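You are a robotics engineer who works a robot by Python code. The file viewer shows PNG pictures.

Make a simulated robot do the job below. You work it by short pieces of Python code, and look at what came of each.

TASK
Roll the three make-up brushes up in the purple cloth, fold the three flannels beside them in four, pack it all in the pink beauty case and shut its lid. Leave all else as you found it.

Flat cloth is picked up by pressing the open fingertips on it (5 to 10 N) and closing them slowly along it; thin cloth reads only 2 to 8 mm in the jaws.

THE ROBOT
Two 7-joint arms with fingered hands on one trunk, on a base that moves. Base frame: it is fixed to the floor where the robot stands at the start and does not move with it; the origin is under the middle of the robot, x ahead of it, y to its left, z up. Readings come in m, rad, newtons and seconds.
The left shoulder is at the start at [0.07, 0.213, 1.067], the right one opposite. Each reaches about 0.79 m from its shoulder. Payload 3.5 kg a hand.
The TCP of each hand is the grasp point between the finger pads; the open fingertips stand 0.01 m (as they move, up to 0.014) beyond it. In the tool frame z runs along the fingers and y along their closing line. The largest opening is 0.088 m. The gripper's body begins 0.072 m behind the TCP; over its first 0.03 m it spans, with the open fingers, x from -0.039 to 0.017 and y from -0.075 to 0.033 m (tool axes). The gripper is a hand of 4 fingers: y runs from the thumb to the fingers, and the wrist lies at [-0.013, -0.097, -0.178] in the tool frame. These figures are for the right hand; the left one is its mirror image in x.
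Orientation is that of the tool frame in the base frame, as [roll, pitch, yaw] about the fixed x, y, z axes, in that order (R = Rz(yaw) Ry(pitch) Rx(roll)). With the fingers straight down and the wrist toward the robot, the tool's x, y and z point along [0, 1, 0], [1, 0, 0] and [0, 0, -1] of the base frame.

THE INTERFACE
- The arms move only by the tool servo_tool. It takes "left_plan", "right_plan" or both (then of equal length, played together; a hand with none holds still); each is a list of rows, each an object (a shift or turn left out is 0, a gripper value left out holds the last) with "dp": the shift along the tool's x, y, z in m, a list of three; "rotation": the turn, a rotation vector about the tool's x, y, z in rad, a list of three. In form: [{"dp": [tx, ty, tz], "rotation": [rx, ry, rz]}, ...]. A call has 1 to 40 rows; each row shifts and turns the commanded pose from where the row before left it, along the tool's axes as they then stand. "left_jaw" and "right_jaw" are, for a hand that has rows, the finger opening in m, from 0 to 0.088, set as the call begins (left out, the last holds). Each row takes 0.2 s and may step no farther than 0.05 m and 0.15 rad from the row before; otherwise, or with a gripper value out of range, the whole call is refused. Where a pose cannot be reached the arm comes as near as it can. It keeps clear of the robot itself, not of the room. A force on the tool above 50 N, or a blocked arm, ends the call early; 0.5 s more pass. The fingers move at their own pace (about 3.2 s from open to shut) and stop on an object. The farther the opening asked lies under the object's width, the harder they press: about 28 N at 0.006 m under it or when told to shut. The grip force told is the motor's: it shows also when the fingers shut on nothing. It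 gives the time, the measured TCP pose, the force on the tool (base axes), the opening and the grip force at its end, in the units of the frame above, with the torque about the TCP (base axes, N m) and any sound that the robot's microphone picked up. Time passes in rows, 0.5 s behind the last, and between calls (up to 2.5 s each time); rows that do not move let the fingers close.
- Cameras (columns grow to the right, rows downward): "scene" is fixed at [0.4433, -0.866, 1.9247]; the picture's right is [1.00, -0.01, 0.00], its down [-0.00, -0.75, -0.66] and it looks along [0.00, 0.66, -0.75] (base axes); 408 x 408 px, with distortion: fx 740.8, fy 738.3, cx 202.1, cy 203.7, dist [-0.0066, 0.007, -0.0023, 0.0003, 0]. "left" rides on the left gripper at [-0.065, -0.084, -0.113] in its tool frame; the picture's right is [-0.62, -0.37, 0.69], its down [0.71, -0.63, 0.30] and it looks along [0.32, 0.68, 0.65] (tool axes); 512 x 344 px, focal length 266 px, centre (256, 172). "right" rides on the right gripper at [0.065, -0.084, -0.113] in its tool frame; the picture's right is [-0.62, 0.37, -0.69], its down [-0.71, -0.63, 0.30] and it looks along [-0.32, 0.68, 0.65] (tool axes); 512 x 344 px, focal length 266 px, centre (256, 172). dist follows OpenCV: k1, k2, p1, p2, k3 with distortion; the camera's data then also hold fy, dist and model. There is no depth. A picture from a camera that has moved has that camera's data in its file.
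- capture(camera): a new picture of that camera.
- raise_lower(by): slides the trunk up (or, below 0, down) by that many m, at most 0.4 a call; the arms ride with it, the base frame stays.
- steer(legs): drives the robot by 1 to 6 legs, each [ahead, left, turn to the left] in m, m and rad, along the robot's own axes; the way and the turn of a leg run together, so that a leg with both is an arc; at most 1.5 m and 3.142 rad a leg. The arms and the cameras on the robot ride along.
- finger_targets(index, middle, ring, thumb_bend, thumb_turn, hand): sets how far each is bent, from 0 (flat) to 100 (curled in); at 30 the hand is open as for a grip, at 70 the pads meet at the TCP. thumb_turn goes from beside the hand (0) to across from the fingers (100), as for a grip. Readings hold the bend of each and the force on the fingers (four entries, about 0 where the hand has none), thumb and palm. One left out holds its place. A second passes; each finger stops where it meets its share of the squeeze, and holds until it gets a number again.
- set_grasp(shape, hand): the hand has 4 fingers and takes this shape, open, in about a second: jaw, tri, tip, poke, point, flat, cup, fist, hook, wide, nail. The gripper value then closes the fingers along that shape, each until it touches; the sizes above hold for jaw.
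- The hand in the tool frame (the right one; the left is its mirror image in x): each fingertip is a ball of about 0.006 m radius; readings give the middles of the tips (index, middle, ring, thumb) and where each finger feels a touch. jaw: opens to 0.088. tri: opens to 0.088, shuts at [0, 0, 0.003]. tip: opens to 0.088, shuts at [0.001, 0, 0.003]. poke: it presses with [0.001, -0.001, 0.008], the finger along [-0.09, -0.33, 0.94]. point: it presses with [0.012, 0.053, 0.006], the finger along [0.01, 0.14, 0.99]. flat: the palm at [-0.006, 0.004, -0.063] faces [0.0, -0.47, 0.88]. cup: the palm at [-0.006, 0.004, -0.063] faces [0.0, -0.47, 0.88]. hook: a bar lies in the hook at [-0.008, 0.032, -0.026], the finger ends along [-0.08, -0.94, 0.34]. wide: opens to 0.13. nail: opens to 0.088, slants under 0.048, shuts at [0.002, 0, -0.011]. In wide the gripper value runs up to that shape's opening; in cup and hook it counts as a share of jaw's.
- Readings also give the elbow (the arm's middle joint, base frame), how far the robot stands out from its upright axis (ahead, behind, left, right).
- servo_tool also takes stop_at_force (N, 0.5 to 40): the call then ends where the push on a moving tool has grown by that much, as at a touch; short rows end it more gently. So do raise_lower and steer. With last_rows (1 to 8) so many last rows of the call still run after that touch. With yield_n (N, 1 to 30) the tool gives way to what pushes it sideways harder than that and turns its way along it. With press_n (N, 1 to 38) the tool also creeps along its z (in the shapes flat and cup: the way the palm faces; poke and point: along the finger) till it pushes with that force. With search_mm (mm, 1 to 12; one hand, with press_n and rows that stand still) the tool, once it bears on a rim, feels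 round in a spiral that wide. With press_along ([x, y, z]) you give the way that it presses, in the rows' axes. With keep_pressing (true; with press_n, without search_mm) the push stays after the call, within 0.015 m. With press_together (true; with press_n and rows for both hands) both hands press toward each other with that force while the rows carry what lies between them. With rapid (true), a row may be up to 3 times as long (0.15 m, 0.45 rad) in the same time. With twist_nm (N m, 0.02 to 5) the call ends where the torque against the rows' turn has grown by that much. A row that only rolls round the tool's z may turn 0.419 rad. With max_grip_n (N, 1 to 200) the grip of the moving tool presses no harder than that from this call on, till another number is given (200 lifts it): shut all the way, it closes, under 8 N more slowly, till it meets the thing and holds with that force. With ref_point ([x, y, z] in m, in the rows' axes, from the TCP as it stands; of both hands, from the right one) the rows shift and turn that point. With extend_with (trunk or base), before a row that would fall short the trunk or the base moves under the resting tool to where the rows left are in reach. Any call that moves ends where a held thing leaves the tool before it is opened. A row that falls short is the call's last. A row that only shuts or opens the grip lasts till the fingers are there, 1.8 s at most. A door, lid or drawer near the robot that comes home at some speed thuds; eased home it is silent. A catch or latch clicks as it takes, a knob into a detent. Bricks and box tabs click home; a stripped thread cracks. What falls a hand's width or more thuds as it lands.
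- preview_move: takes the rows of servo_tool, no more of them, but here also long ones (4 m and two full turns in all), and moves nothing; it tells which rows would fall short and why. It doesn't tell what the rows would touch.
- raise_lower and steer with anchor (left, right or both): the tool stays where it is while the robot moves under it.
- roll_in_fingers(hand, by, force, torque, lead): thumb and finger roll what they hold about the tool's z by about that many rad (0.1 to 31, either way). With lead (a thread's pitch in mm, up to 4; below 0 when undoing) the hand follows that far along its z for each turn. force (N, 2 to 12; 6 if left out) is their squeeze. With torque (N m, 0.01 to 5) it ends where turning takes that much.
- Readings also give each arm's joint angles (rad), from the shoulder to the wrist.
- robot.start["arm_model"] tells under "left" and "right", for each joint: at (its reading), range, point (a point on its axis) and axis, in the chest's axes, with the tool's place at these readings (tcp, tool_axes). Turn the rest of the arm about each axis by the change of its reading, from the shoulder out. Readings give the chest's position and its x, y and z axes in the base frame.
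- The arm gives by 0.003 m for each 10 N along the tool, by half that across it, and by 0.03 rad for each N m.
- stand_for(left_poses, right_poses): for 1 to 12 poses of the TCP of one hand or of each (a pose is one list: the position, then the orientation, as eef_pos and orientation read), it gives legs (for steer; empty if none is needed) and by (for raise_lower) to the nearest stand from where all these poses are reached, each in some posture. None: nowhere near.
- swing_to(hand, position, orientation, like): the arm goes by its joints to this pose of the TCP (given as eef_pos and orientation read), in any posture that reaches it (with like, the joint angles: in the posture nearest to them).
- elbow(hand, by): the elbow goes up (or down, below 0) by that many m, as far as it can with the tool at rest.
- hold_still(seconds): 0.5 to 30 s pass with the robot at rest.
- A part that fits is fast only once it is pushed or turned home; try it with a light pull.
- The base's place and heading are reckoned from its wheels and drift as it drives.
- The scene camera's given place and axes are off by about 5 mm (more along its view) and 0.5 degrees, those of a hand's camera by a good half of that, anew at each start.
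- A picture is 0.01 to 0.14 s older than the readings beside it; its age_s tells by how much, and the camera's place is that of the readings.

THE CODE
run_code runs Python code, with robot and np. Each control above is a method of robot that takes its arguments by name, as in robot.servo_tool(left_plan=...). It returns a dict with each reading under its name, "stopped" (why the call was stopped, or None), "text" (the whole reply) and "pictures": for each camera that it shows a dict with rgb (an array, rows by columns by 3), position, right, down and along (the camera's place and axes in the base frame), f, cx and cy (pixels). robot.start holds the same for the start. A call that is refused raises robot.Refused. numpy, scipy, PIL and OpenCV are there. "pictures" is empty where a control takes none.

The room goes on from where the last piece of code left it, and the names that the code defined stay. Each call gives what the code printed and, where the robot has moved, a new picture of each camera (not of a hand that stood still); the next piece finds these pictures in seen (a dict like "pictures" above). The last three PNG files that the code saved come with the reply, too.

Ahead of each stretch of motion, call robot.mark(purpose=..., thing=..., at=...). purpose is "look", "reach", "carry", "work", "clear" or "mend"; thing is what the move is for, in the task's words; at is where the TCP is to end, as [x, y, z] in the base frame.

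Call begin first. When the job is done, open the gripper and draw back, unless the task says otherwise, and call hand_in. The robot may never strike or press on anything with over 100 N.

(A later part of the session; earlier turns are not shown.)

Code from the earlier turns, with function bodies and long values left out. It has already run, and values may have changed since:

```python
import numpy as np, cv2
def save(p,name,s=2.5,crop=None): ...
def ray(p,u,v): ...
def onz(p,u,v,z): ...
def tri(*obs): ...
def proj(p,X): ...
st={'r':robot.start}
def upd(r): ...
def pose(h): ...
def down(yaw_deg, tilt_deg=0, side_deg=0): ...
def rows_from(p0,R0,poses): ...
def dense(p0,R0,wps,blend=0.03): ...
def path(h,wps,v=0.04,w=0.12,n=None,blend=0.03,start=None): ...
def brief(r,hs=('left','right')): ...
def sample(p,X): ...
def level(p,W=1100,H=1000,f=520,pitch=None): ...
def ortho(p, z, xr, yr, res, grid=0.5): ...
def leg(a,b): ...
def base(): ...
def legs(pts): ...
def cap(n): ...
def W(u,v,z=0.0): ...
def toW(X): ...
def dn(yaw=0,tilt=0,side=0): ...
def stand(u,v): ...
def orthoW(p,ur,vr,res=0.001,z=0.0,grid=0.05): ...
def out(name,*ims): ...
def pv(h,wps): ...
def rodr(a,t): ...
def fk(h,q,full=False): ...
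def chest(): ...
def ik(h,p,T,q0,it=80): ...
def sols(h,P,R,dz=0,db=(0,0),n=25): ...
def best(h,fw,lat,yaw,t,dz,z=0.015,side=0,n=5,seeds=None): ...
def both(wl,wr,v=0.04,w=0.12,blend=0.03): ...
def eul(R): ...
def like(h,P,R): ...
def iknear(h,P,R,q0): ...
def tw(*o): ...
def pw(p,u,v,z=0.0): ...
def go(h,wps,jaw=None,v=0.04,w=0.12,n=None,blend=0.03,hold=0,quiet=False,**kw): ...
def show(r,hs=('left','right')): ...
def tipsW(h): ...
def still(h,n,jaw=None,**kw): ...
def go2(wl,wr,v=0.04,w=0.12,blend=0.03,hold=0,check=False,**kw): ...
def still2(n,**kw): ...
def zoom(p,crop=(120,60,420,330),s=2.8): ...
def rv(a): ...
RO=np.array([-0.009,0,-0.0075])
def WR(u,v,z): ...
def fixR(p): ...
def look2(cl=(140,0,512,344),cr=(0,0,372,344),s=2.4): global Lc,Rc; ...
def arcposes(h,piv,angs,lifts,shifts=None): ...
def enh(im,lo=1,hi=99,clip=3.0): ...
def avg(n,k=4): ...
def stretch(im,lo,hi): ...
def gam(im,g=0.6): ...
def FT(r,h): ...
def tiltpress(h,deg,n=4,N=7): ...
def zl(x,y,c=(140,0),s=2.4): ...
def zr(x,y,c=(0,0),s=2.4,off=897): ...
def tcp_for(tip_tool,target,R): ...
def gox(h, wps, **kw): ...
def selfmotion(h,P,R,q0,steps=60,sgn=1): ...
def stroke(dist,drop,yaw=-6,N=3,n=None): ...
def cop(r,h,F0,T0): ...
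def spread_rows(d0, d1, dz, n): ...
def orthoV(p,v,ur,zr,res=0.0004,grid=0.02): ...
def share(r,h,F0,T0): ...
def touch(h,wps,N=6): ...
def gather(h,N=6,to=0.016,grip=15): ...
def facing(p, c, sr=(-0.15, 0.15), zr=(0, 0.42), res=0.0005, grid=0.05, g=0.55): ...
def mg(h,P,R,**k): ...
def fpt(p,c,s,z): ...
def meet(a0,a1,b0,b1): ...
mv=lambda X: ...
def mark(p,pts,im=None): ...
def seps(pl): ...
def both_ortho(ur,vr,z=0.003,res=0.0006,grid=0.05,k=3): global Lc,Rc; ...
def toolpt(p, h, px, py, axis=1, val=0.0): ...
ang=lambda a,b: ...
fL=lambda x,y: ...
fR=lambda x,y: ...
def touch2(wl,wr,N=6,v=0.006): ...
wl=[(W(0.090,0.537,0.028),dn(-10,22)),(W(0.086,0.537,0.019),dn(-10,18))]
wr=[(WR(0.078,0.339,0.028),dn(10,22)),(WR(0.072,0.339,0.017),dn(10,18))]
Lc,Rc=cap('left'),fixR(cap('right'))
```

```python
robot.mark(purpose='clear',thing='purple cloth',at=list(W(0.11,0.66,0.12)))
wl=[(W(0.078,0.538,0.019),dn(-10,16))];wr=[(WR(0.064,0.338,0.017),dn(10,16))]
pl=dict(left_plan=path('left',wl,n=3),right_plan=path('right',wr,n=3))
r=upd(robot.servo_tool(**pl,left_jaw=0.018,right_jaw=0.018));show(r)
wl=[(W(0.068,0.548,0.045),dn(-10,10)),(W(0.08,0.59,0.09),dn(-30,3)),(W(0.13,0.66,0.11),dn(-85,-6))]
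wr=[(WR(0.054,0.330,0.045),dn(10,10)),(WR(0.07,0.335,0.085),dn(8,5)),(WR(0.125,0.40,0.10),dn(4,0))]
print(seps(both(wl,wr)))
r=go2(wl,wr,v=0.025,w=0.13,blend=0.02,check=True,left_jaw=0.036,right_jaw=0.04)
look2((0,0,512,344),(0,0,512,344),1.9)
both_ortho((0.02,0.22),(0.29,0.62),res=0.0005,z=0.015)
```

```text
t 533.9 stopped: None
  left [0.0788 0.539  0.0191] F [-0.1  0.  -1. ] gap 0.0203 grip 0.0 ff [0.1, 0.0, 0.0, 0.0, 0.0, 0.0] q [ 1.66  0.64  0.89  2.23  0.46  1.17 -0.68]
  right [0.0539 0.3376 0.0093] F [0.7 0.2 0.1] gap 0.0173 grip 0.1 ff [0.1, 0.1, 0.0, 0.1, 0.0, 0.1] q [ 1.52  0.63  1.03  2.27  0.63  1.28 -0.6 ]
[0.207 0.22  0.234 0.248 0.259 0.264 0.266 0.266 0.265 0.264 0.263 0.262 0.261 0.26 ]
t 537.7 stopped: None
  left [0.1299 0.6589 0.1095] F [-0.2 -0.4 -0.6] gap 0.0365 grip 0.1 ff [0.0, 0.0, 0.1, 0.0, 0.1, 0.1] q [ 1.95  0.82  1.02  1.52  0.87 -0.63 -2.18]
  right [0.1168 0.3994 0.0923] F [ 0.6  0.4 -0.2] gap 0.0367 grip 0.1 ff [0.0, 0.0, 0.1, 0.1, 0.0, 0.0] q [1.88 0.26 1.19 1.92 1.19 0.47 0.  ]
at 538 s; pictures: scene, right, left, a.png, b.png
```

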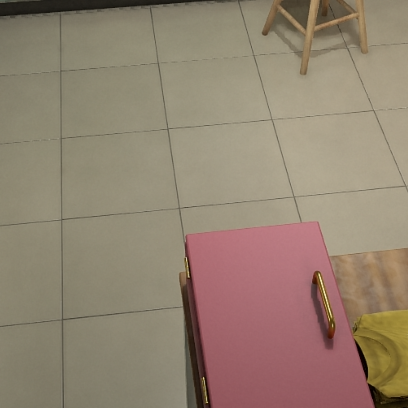

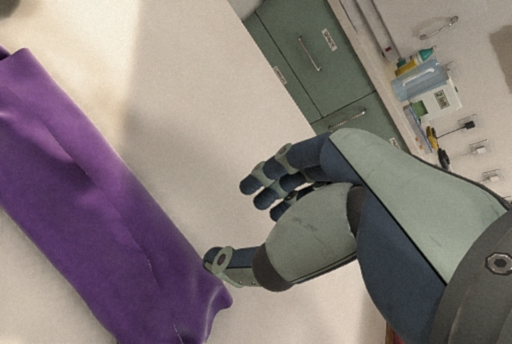

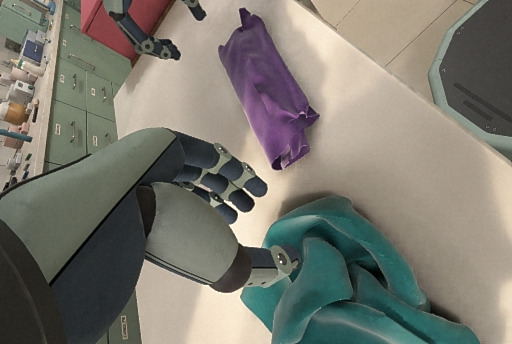

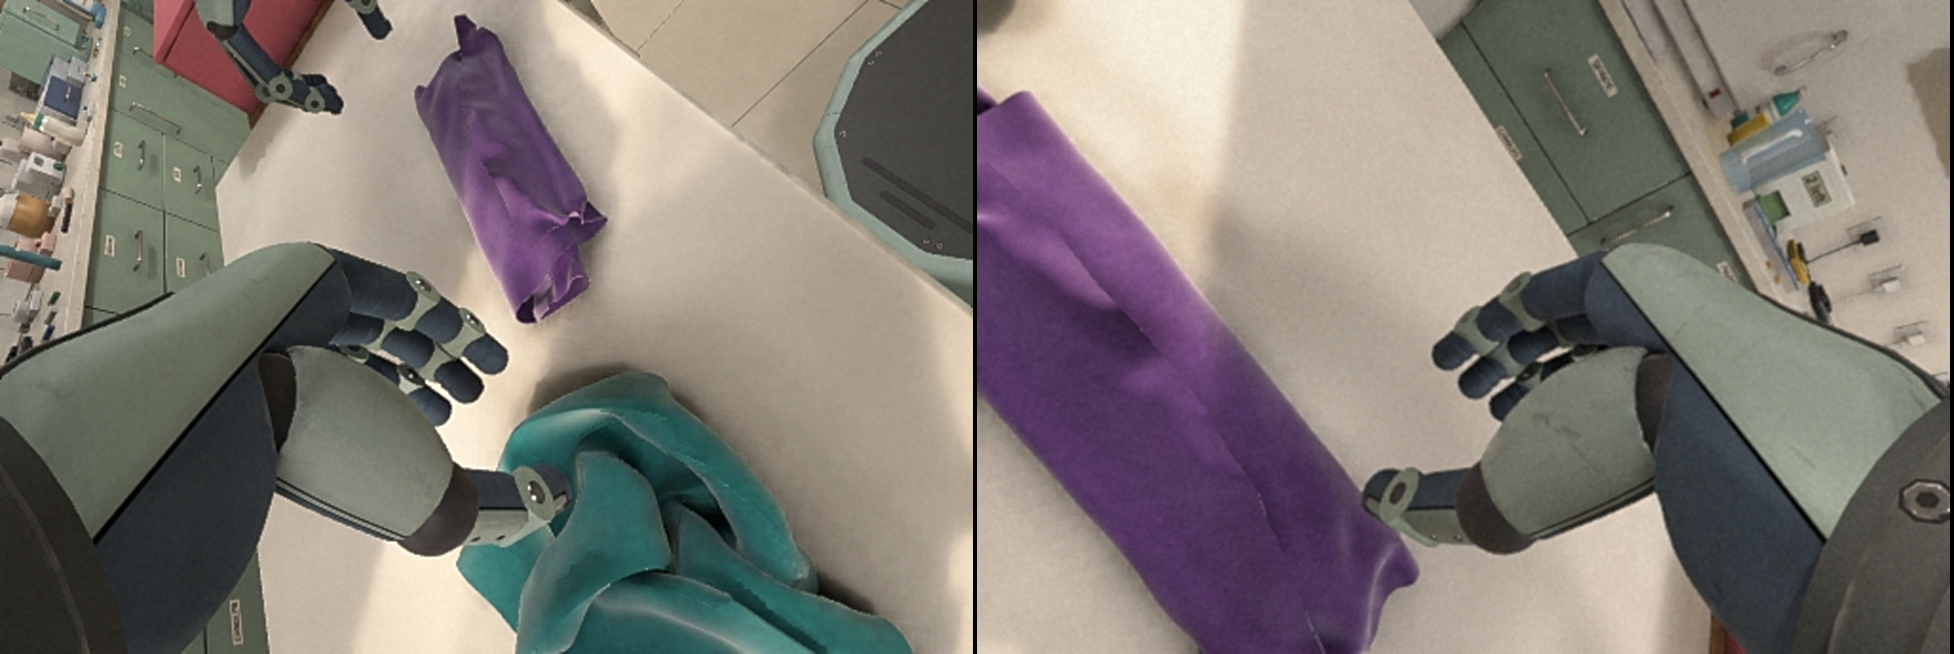

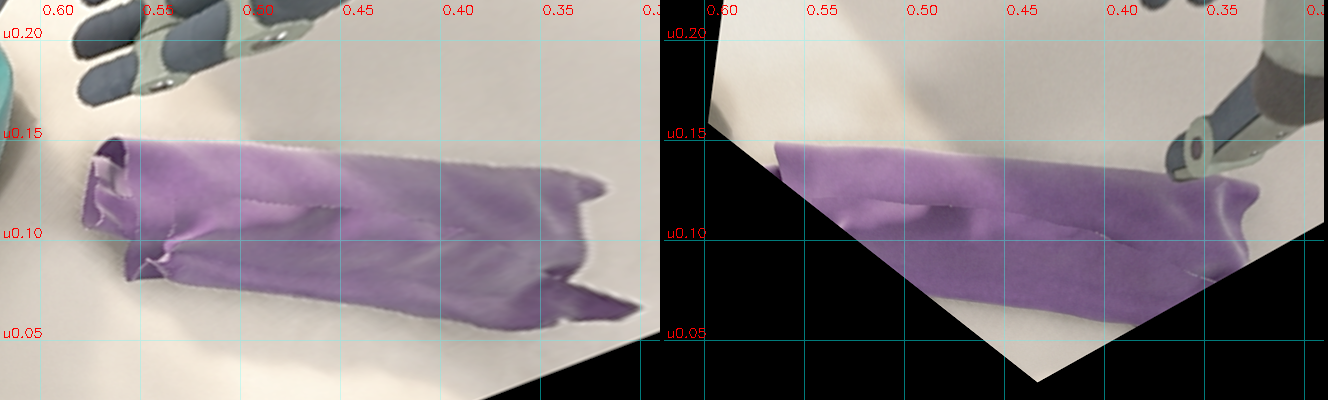

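```python
Lc=avg('left',6);Rc=avg('right',6)
out('a.png',gam(zoom(Lc,(205,0,335,180),6)),gam(zoom(Rc,(0,40,240,344),3.55)))
out('b.png',*[gam(orthoW(p,(0.04,0.17),(0.29,0.60),0.00033,0.028,0.02)) for p in (Lc,Rc)])
```

```text
at 538 s; pictures: a.png, b.png
```

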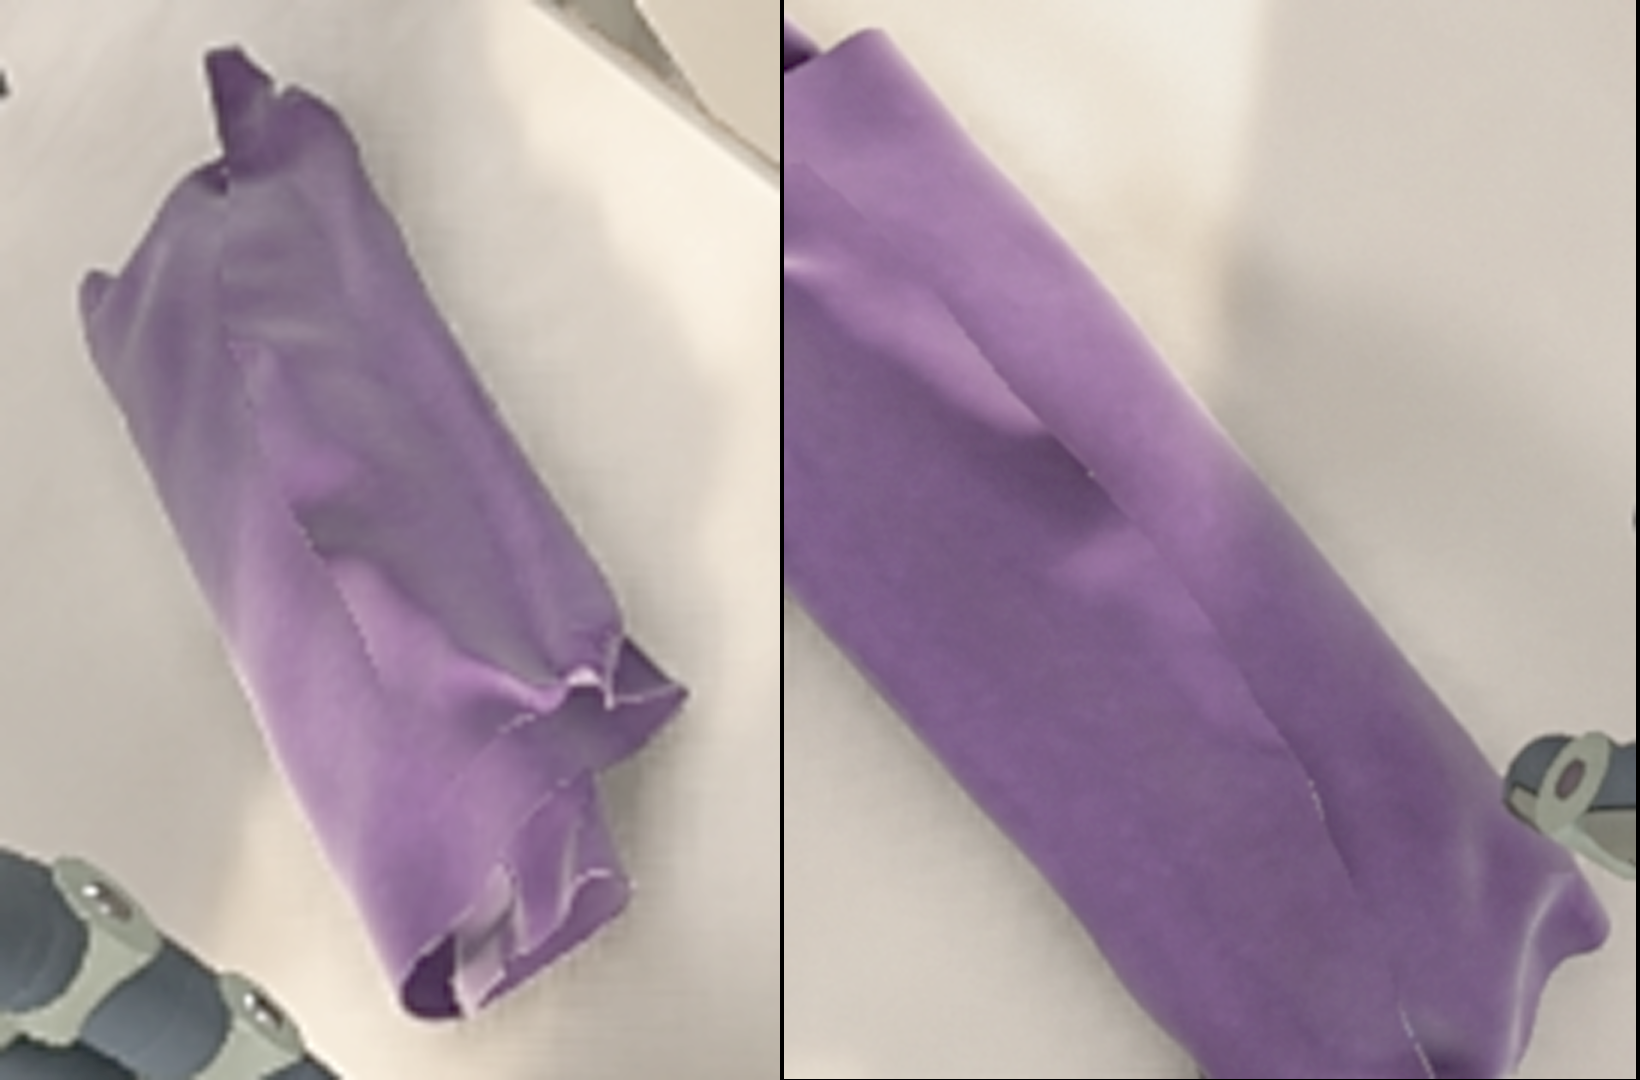

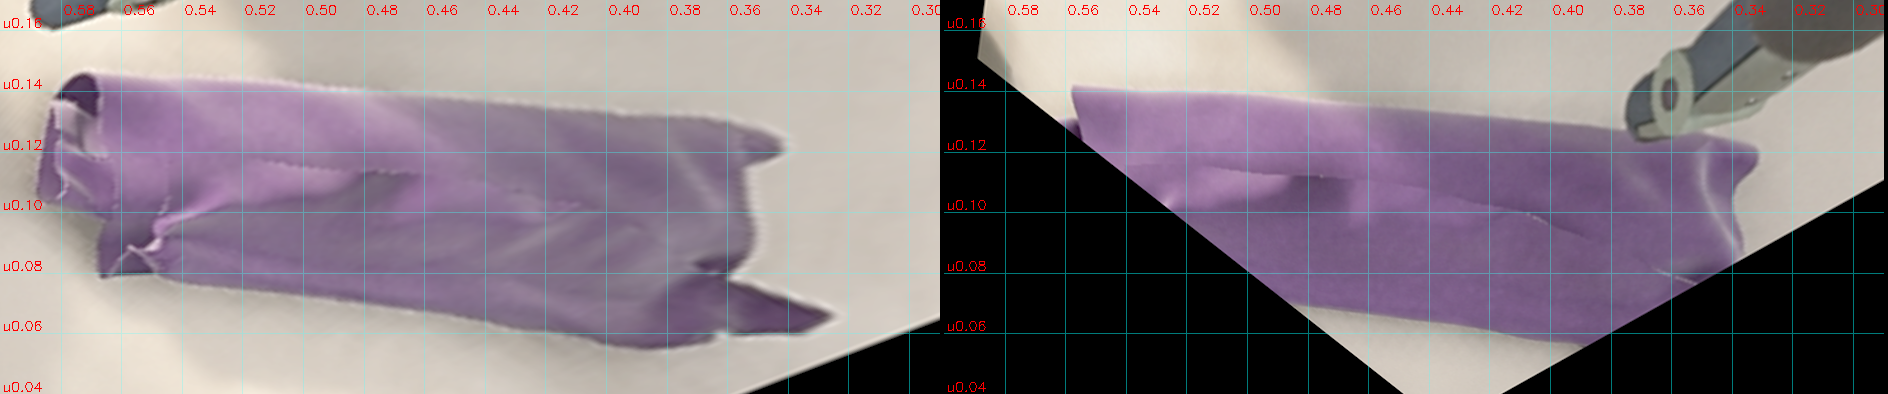

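```python
print(np.array(st['r']['left_fingertips']).round(4),np.array(st['r']['right_fingertips']).round(4))
for R in (dn(-90,35),dn(-80,30),dn(-90,20),dn(-75,20)):
    print(mg('left',W(0.127,0.515,0.035),R))
for u,z in ((0.08,0.04),(0.005,0.018)):
    print(mg('right',WR(u,0.455,z),dn(0,-15)),mg('right',WR(u,0.455,z),dn(-6,-10)))
print(tw((Lc,205+318/6,553/6),(Rc,(1040-784)/3.55,40+425/3.55)))
```

```text
[[-0.006   0.0246  0.0027]
 [ 0.0095  0.0239  0.0023]
 [ 0.023   0.024  -0.0003]
 [-0.0005 -0.0252  0.0018]] [[ 0.0049  0.0264  0.0042]
 [-0.0087  0.0264  0.0038]
 [-0.0227  0.0268  0.0004]
 [ 0.0007 -0.0252  0.0032]]
(1.11, array([ 1.44,  0.71,  1.01,  1.34, -0.21, -0.85, -1.89]))
(1.07, array([ 1.58,  0.74,  0.84,  1.54, -0.26, -0.55, -1.81]))
(1.0, array([ 1.59,  0.68,  1.02,  1.46,  0.17, -0.68, -2.  ]))
(0.97, array([ 1.32,  0.84,  1.47,  1.64,  0.42, -0.32, -2.04]))
(0.27, array([1.76, 0.04, 1.18, 1.69, 1.2 , 0.24, 0.08])) (0.23, array([ 2.02, -0.17,  0.86,  1.78,  0.92,  0.15,  0.44]))
(0.32, array([ 1.85, -0.08,  1.04,  1.96,  1.11,  0.29,  0.44])) (0.21, array([ 1.89, -0.19,  0.99,  1.98,  1.16,  0.32,  0.67]))
(array([0.1109, 0.4859, 0.033 ]), [0.001, 0.001])
at 538 s; pictures: none, as the robot has not moved
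```

```python
Rl=dn(-85,15);Rw=dn(-6,-14)
it=np.array([0.0049,0.0264,0.0042])
def PW(u,v,z): return tcp_for(it,WR(u,v,z),Rw)
robot.mark(purpose='reach',thing='purple cloth (loose end)',at=list(PW(0.105,0.462,0.035)))
wl=[(W(0.131,0.58,0.085),dn(-85,8)),(W(0.132,0.525,0.055),Rl)]
wr=[(PW(0.107,0.455,0.07),dn(-4,-10)),(PW(0.105,0.462,0.052),Rw)]
r=go2(wl,wr,v=0.025,check=True,left_jaw=0.005)
B={h:FT(st['r'],h) for h in ('left','right')}
r=go('left',[(W(0.132,0.525,0.018),Rl)],v=0.005,stop_at_force=2.5)
r=still('left',3,press_n=4,keep_pressing=True)
print(tipsW('left').round(4),(tipsW('right')-RO).round(4))
look2((100,0,412,344),(100,0,412,344),2.8)
```

```text
t 539.7 stopped: None
  left [0.1311 0.5252 0.0544] F [ 0.3 -0.3 -0.8] gap 0.0059 grip 0.0 ff [0.0, 0.0, 0.0, 0.0, 0.0, 0.0] q [ 1.58  0.75  1.2   1.55  0.43 -0.53 -2.04]
  right [0.0707 0.4599 0.0551] F [ 0.5  0.  -0.1] gap 0.0367 grip 0.0 ff [0.1, 0.1, 0.0, 0.0, 0.1, 0.0] q [ 1.86 -0.04  1.13  1.7   1.2   0.16  0.26]
t 542.3 stopped: stopped in row 9 (left hand): the force on the tool changed by as much as was asked; the commanded pose now lies on the row's line, as far along as the tool got
  left [0.1323 0.5254 0.0208] F [-0.1 -0.3  0.4] gap 0.0059 grip 0.1 ff [0.0, 0.1, 0.0, 0.0, 0.0, 0.0] q [ 1.51  0.72  1.17  1.49  0.36 -0.53 -2.07]
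t 543.4 stopped: None
  left [0.1323 0.5241 0.0204] F [-0.8  0.5  5.7] gap 0.0057 grip 0.0 ff [0.0, 2.7, 0.1, 0.0, 0.0, 0.0] q [ 1.5   0.72  1.17  1.48  0.36 -0.53 -2.07]
[[0.1274 0.5139 0.0197]
 [0.1416 0.5176 0.0194]
 [0.1556 0.518  0.0232]
 [0.1318 0.5324 0.0154]] [[0.1045 0.4621 0.0526]
 [0.1033 0.4486 0.0531]
 [0.103  0.4345 0.0564]
 [0.0546 0.4631 0.0661]]
at 543 s; pictures: scene, right, left, a.png
```

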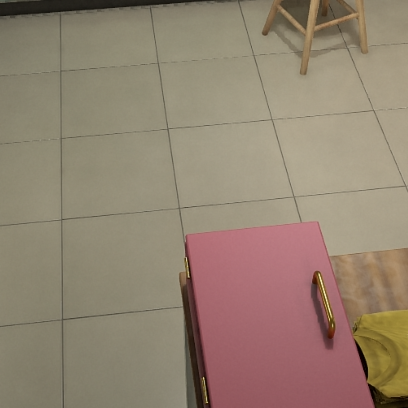

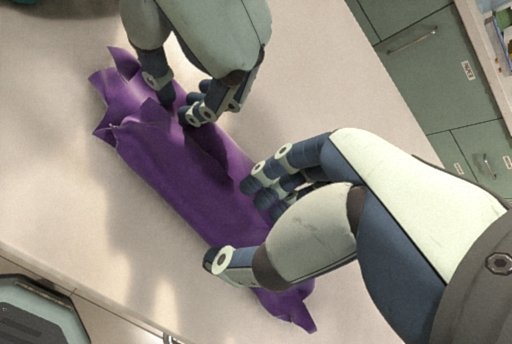

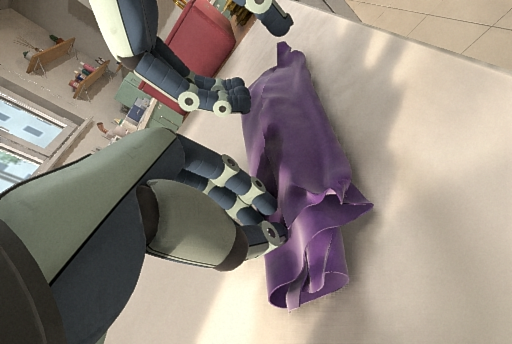

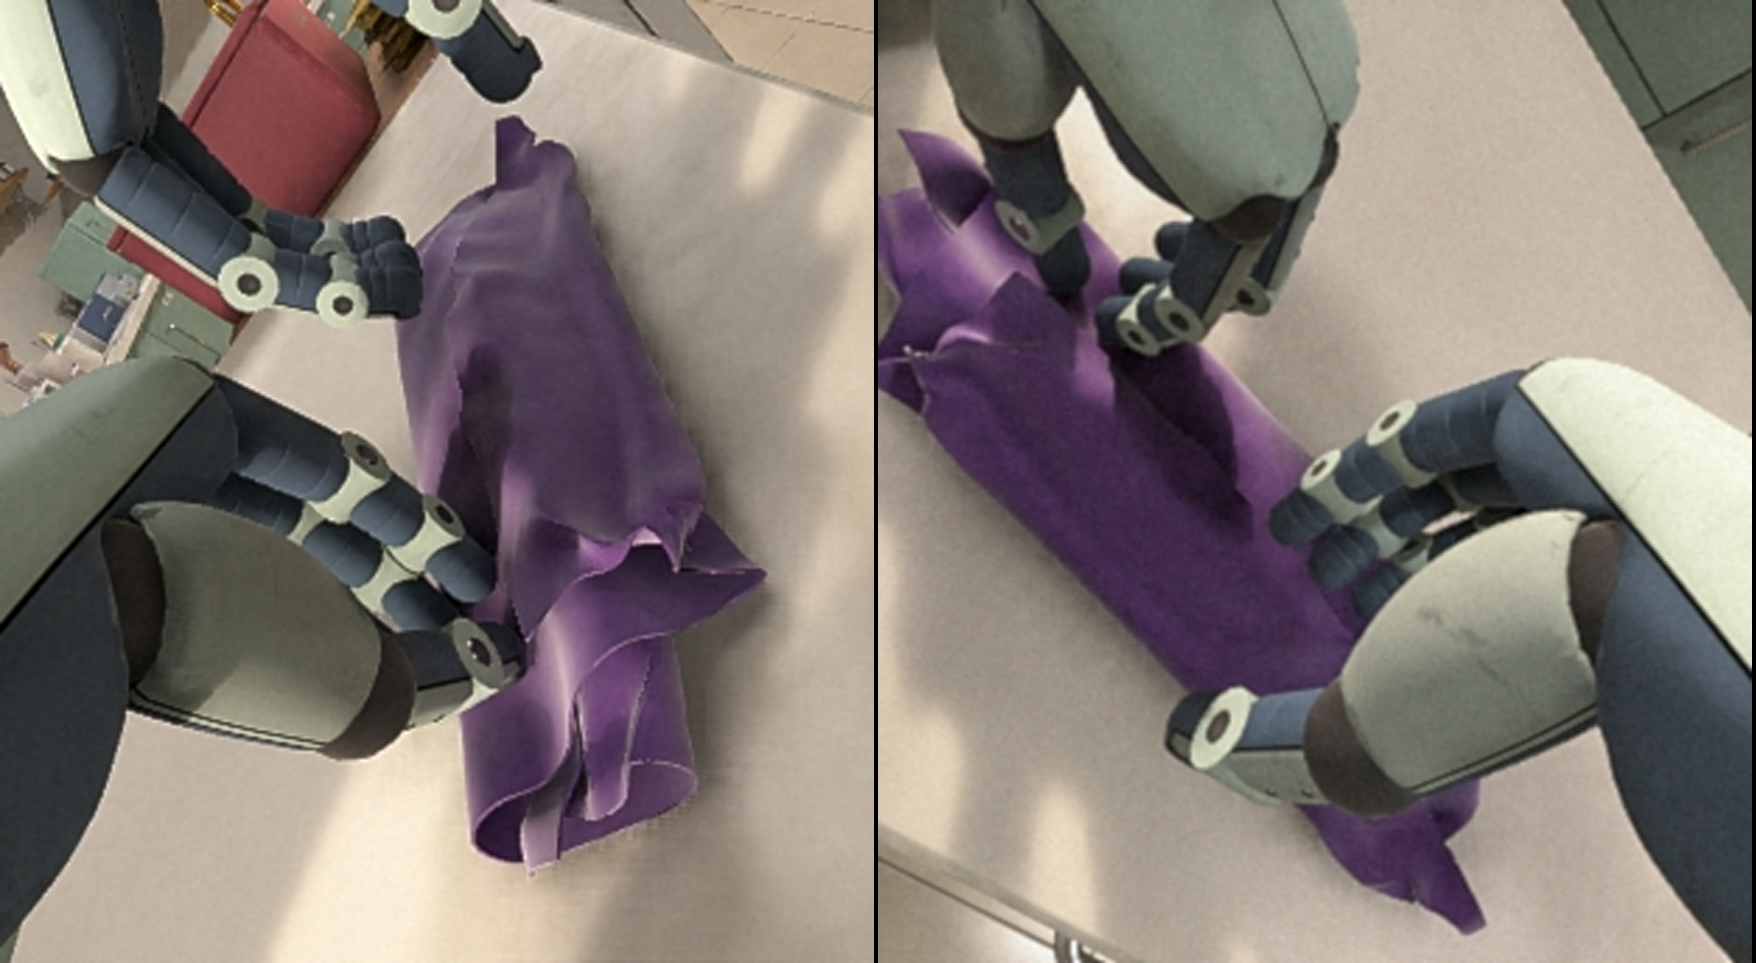

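```python
r=go('right',[(PW(0.104,0.462,0.018),Rw)],v=0.005,stop_at_force=1.5)
print((tipsW('right')-RO).round(4))
look2((100,0,412,344),(100,0,412,344),2.8)
```

```text
t 545.6 stopped: stopped in row 9 (right hand): the force on the tool changed by as much as was asked; the commanded pose now lies on the row's line, as far along as the tool got
  right [0.0705 0.4602 0.0287] F [ 0.5 -0.1  1.2] gap 0.0383 grip 0.0 ff [0.1, 0.0, 0.0, 0.0, 0.0, 0.0] q [ 1.81 -0.06  1.09  1.67  1.16  0.2   0.25]
[[0.1045 0.4625 0.0257]
 [0.1032 0.449  0.0262]
 [0.103  0.4349 0.0295]
 [0.0545 0.4635 0.0392]]
at 546 s; pictures: scene, right, a.png
```

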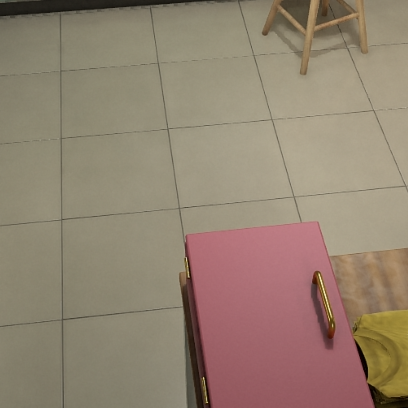

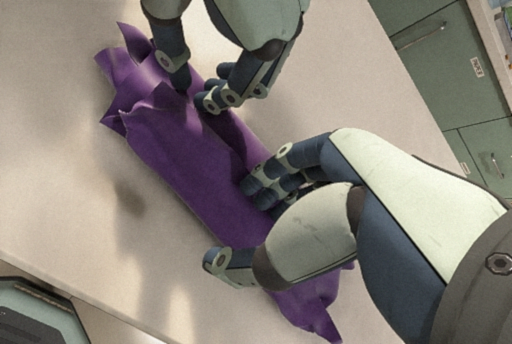

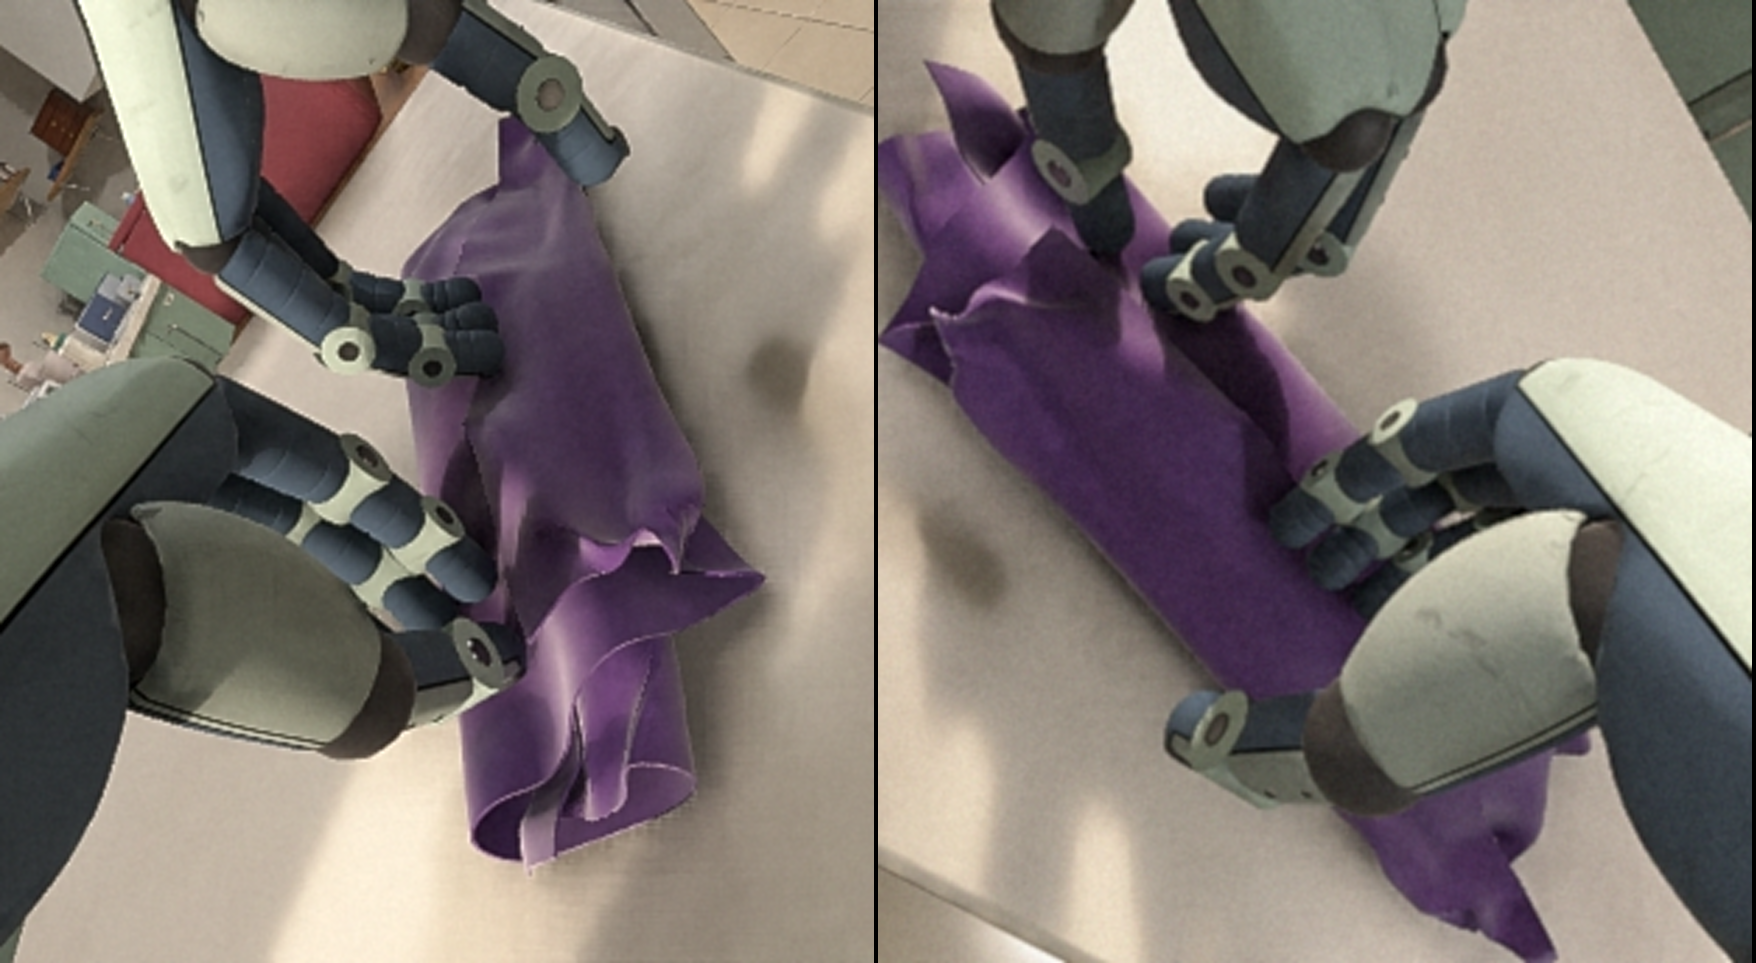

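```python
robot.mark(purpose='work',thing='purple cloth (turn the loose end over)',at=list(PW(0.03,0.466,0.007)))
wr=[(PW(0.097,0.463,0.0252),Rw),(PW(0.087,0.464,0.020),Rw),(PW(0.080,0.4645,0.011),Rw),(PW(0.072,0.465,0.0075),Rw)]
r=go('right',wr,v=0.005,blend=0.004,press_n=1.5)
print((tipsW('right')-RO).round(4))
look2((100,0,412,344),(100,0,412,344),2.8)
```

```text
t 548.1 stopped: None
  right [0.0393 0.462  0.017 ] F [0.6 0.1 0.1] gap 0.0394 grip 0.1 ff [0.1, 0.0, 0.0, 0.0, 0.0, 0.1] q [ 1.79 -0.07  1.08  1.78  1.18  0.26  0.37]
[[0.0733 0.4644 0.014 ]
 [0.072  0.4509 0.0144]
 [0.0718 0.4368 0.0176]
 [0.0219 0.4651 0.0283]]
at 548 s; pictures: scene, right, a.png
```

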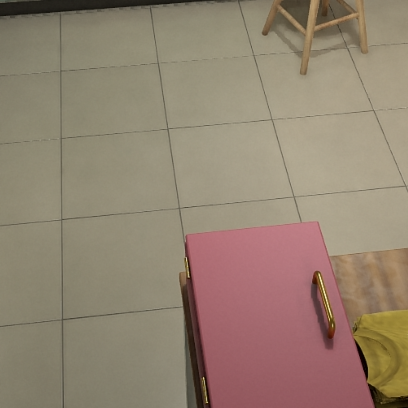

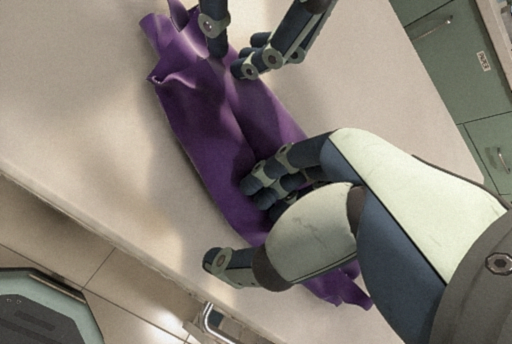

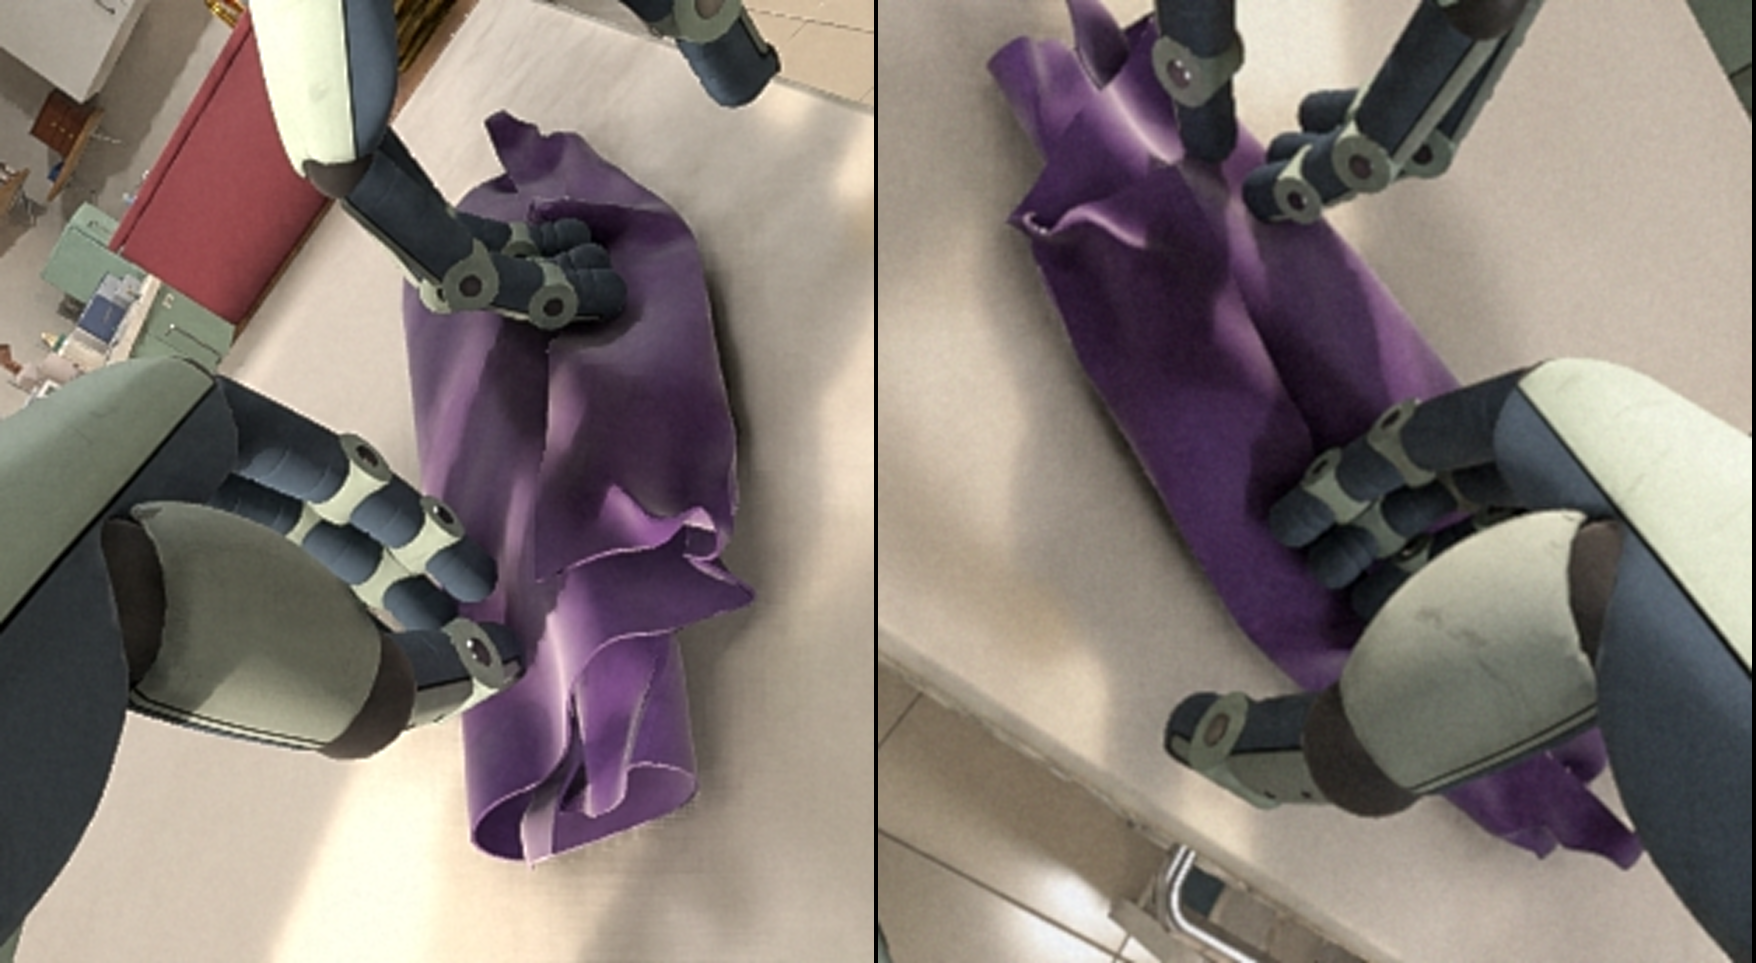

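```python
r=go('right',[(PW(0.070,0.465,0.004),Rw)],v=0.004,stop_at_force=1.5)
t=tipsW('right')[0]-RO;print(t)
r=go('right',[(PW(0.040,0.468,t[2]),Rw)],v=0.006,press_n=1.5)
print((tipsW('right')-RO).round(4))
look2((100,0,412,344),(100,0,412,344),2.8)
```

```text
t 549.9 stopped: stopped in row 5 (right hand): the force on the tool changed by as much as was asked; the commanded pose now lies on the row's line, as far along as the tool got
  right [0.0361 0.4626 0.0084] F [ 0.8 -0.2  1.2] gap 0.0394 grip 0.1 ff [0.1, 0.0, 0.0, 0.0, 0.1, 0.1] q [ 1.77 -0.09  1.07  1.77  1.17  0.28  0.39]
[0.0701 0.4648 0.0054]
t 551.8 stopped: None
  right [0.0071 0.4663 0.0086] F [ 0.4 -0.1  0.2] gap 0.0394 grip 0.1 ff [0.1, 0.0, 0.0, 0.0, 0.0, 0.0] q [ 1.78 -0.12  1.08  1.86  1.22  0.3   0.5 ]
[[ 0.0404  0.4688  0.007 ]
 [ 0.0398  0.4551  0.006 ]
 [ 0.0396  0.4411  0.0092]
 [-0.0103  0.4694  0.0199]]
at 552 s; pictures: scene, right, a.png
```

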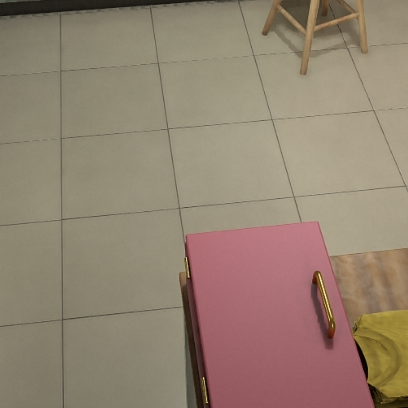

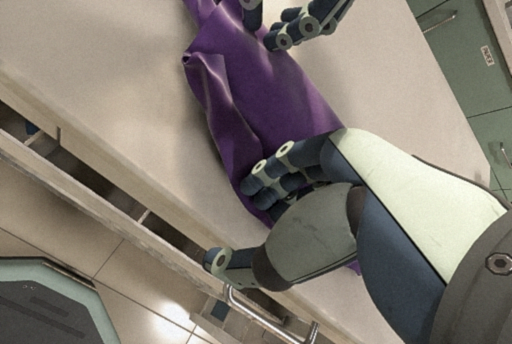

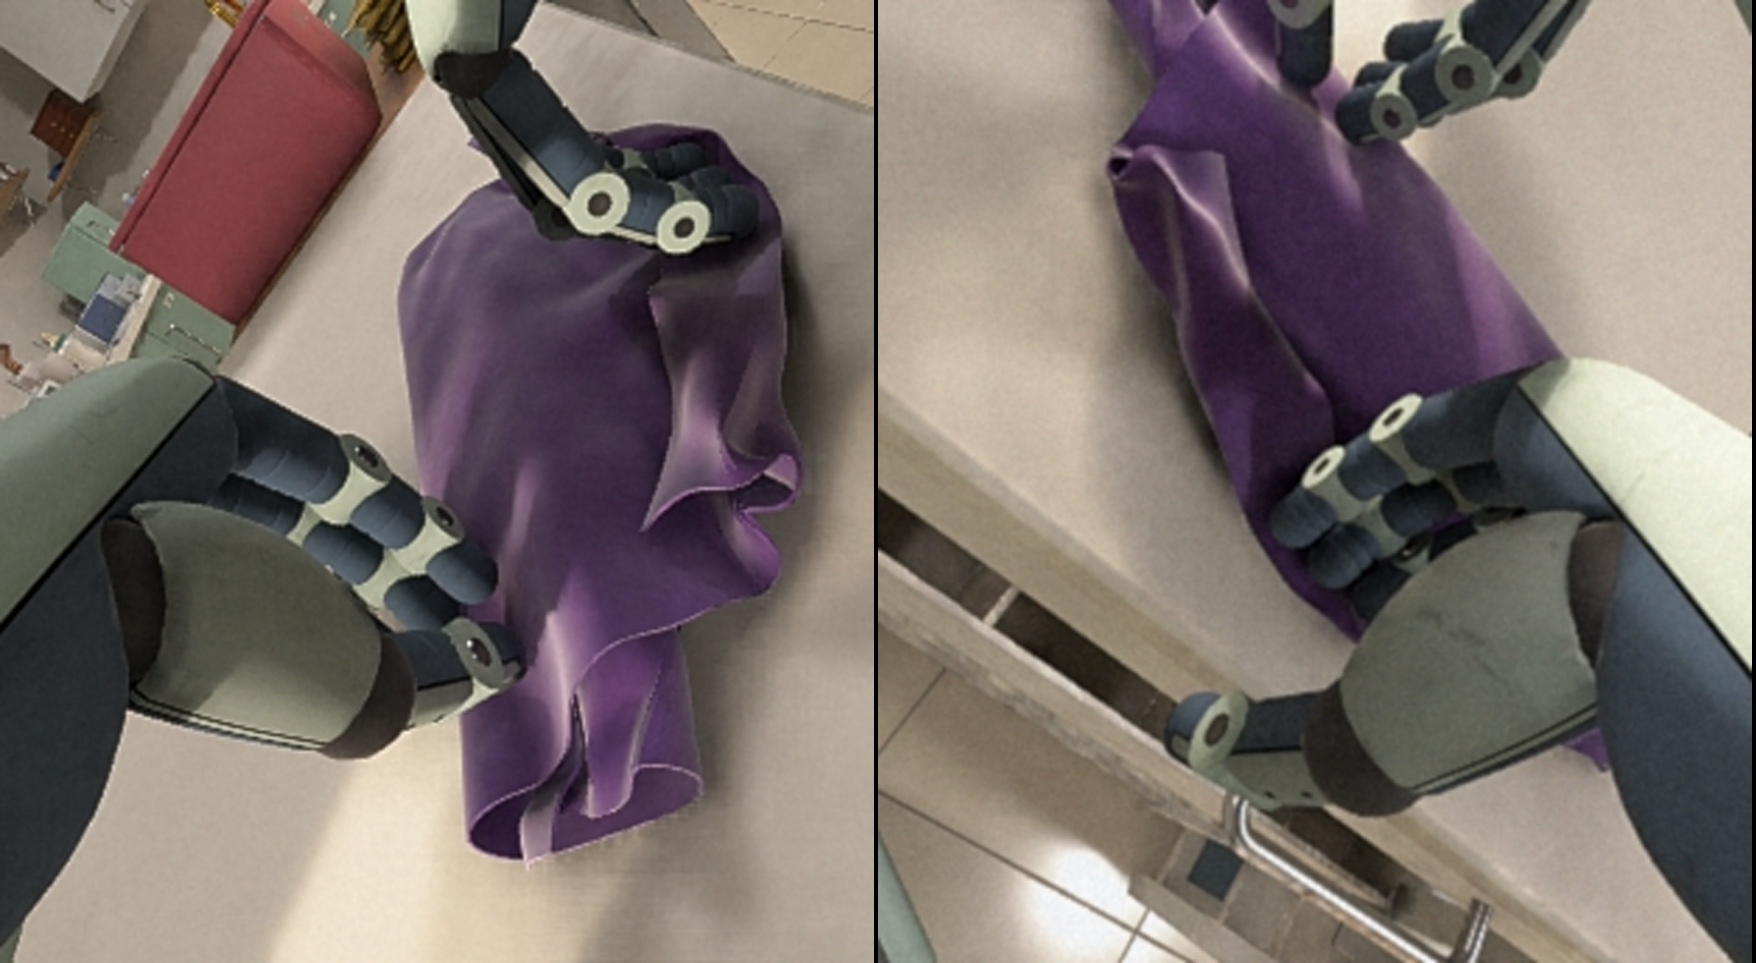

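```python
wr=[(PW(0.034,0.469,0.0056),Rw),(PW(0.006,0.472,0.0054),Rw),(PW(-0.006,0.473,0.012),Rw),(PW(-0.006,0.470,0.04),Rw)]
print(robot.preview_move(right_plan=path('right',wr,v=0.007,blend=0.004))['text'][:200])
r=go('right',wr,v=0.007,blend=0.004)
look2((100,0,412,344),(100,0,412,344),2.8)
both_ortho((-0.02,0.18),(0.29,0.62),res=0.0005,z=0.005)
```

```text
every row is in reach
right fingertips at the last pose, as now bent (base frame): [[0.891, -0.869, 0.876], [0.891, -0.855, 0.876], [0.89, -0.841, 0.879], [0.943, -0.863, 0.889]]
t 555.1 stopped: None
  right [-0.0405  0.4666  0.0429] F [ 0.5 -0.4 -0.1] gap 0.0389 grip 0.0 ff [0.0, 0.0, 0.1, 0.1, 0.1, 0.0] q [ 1.96 -0.2   1.11  2.07  1.2   0.19  0.77]
at 555 s; pictures: scene, right, left, a.png, b.png
```

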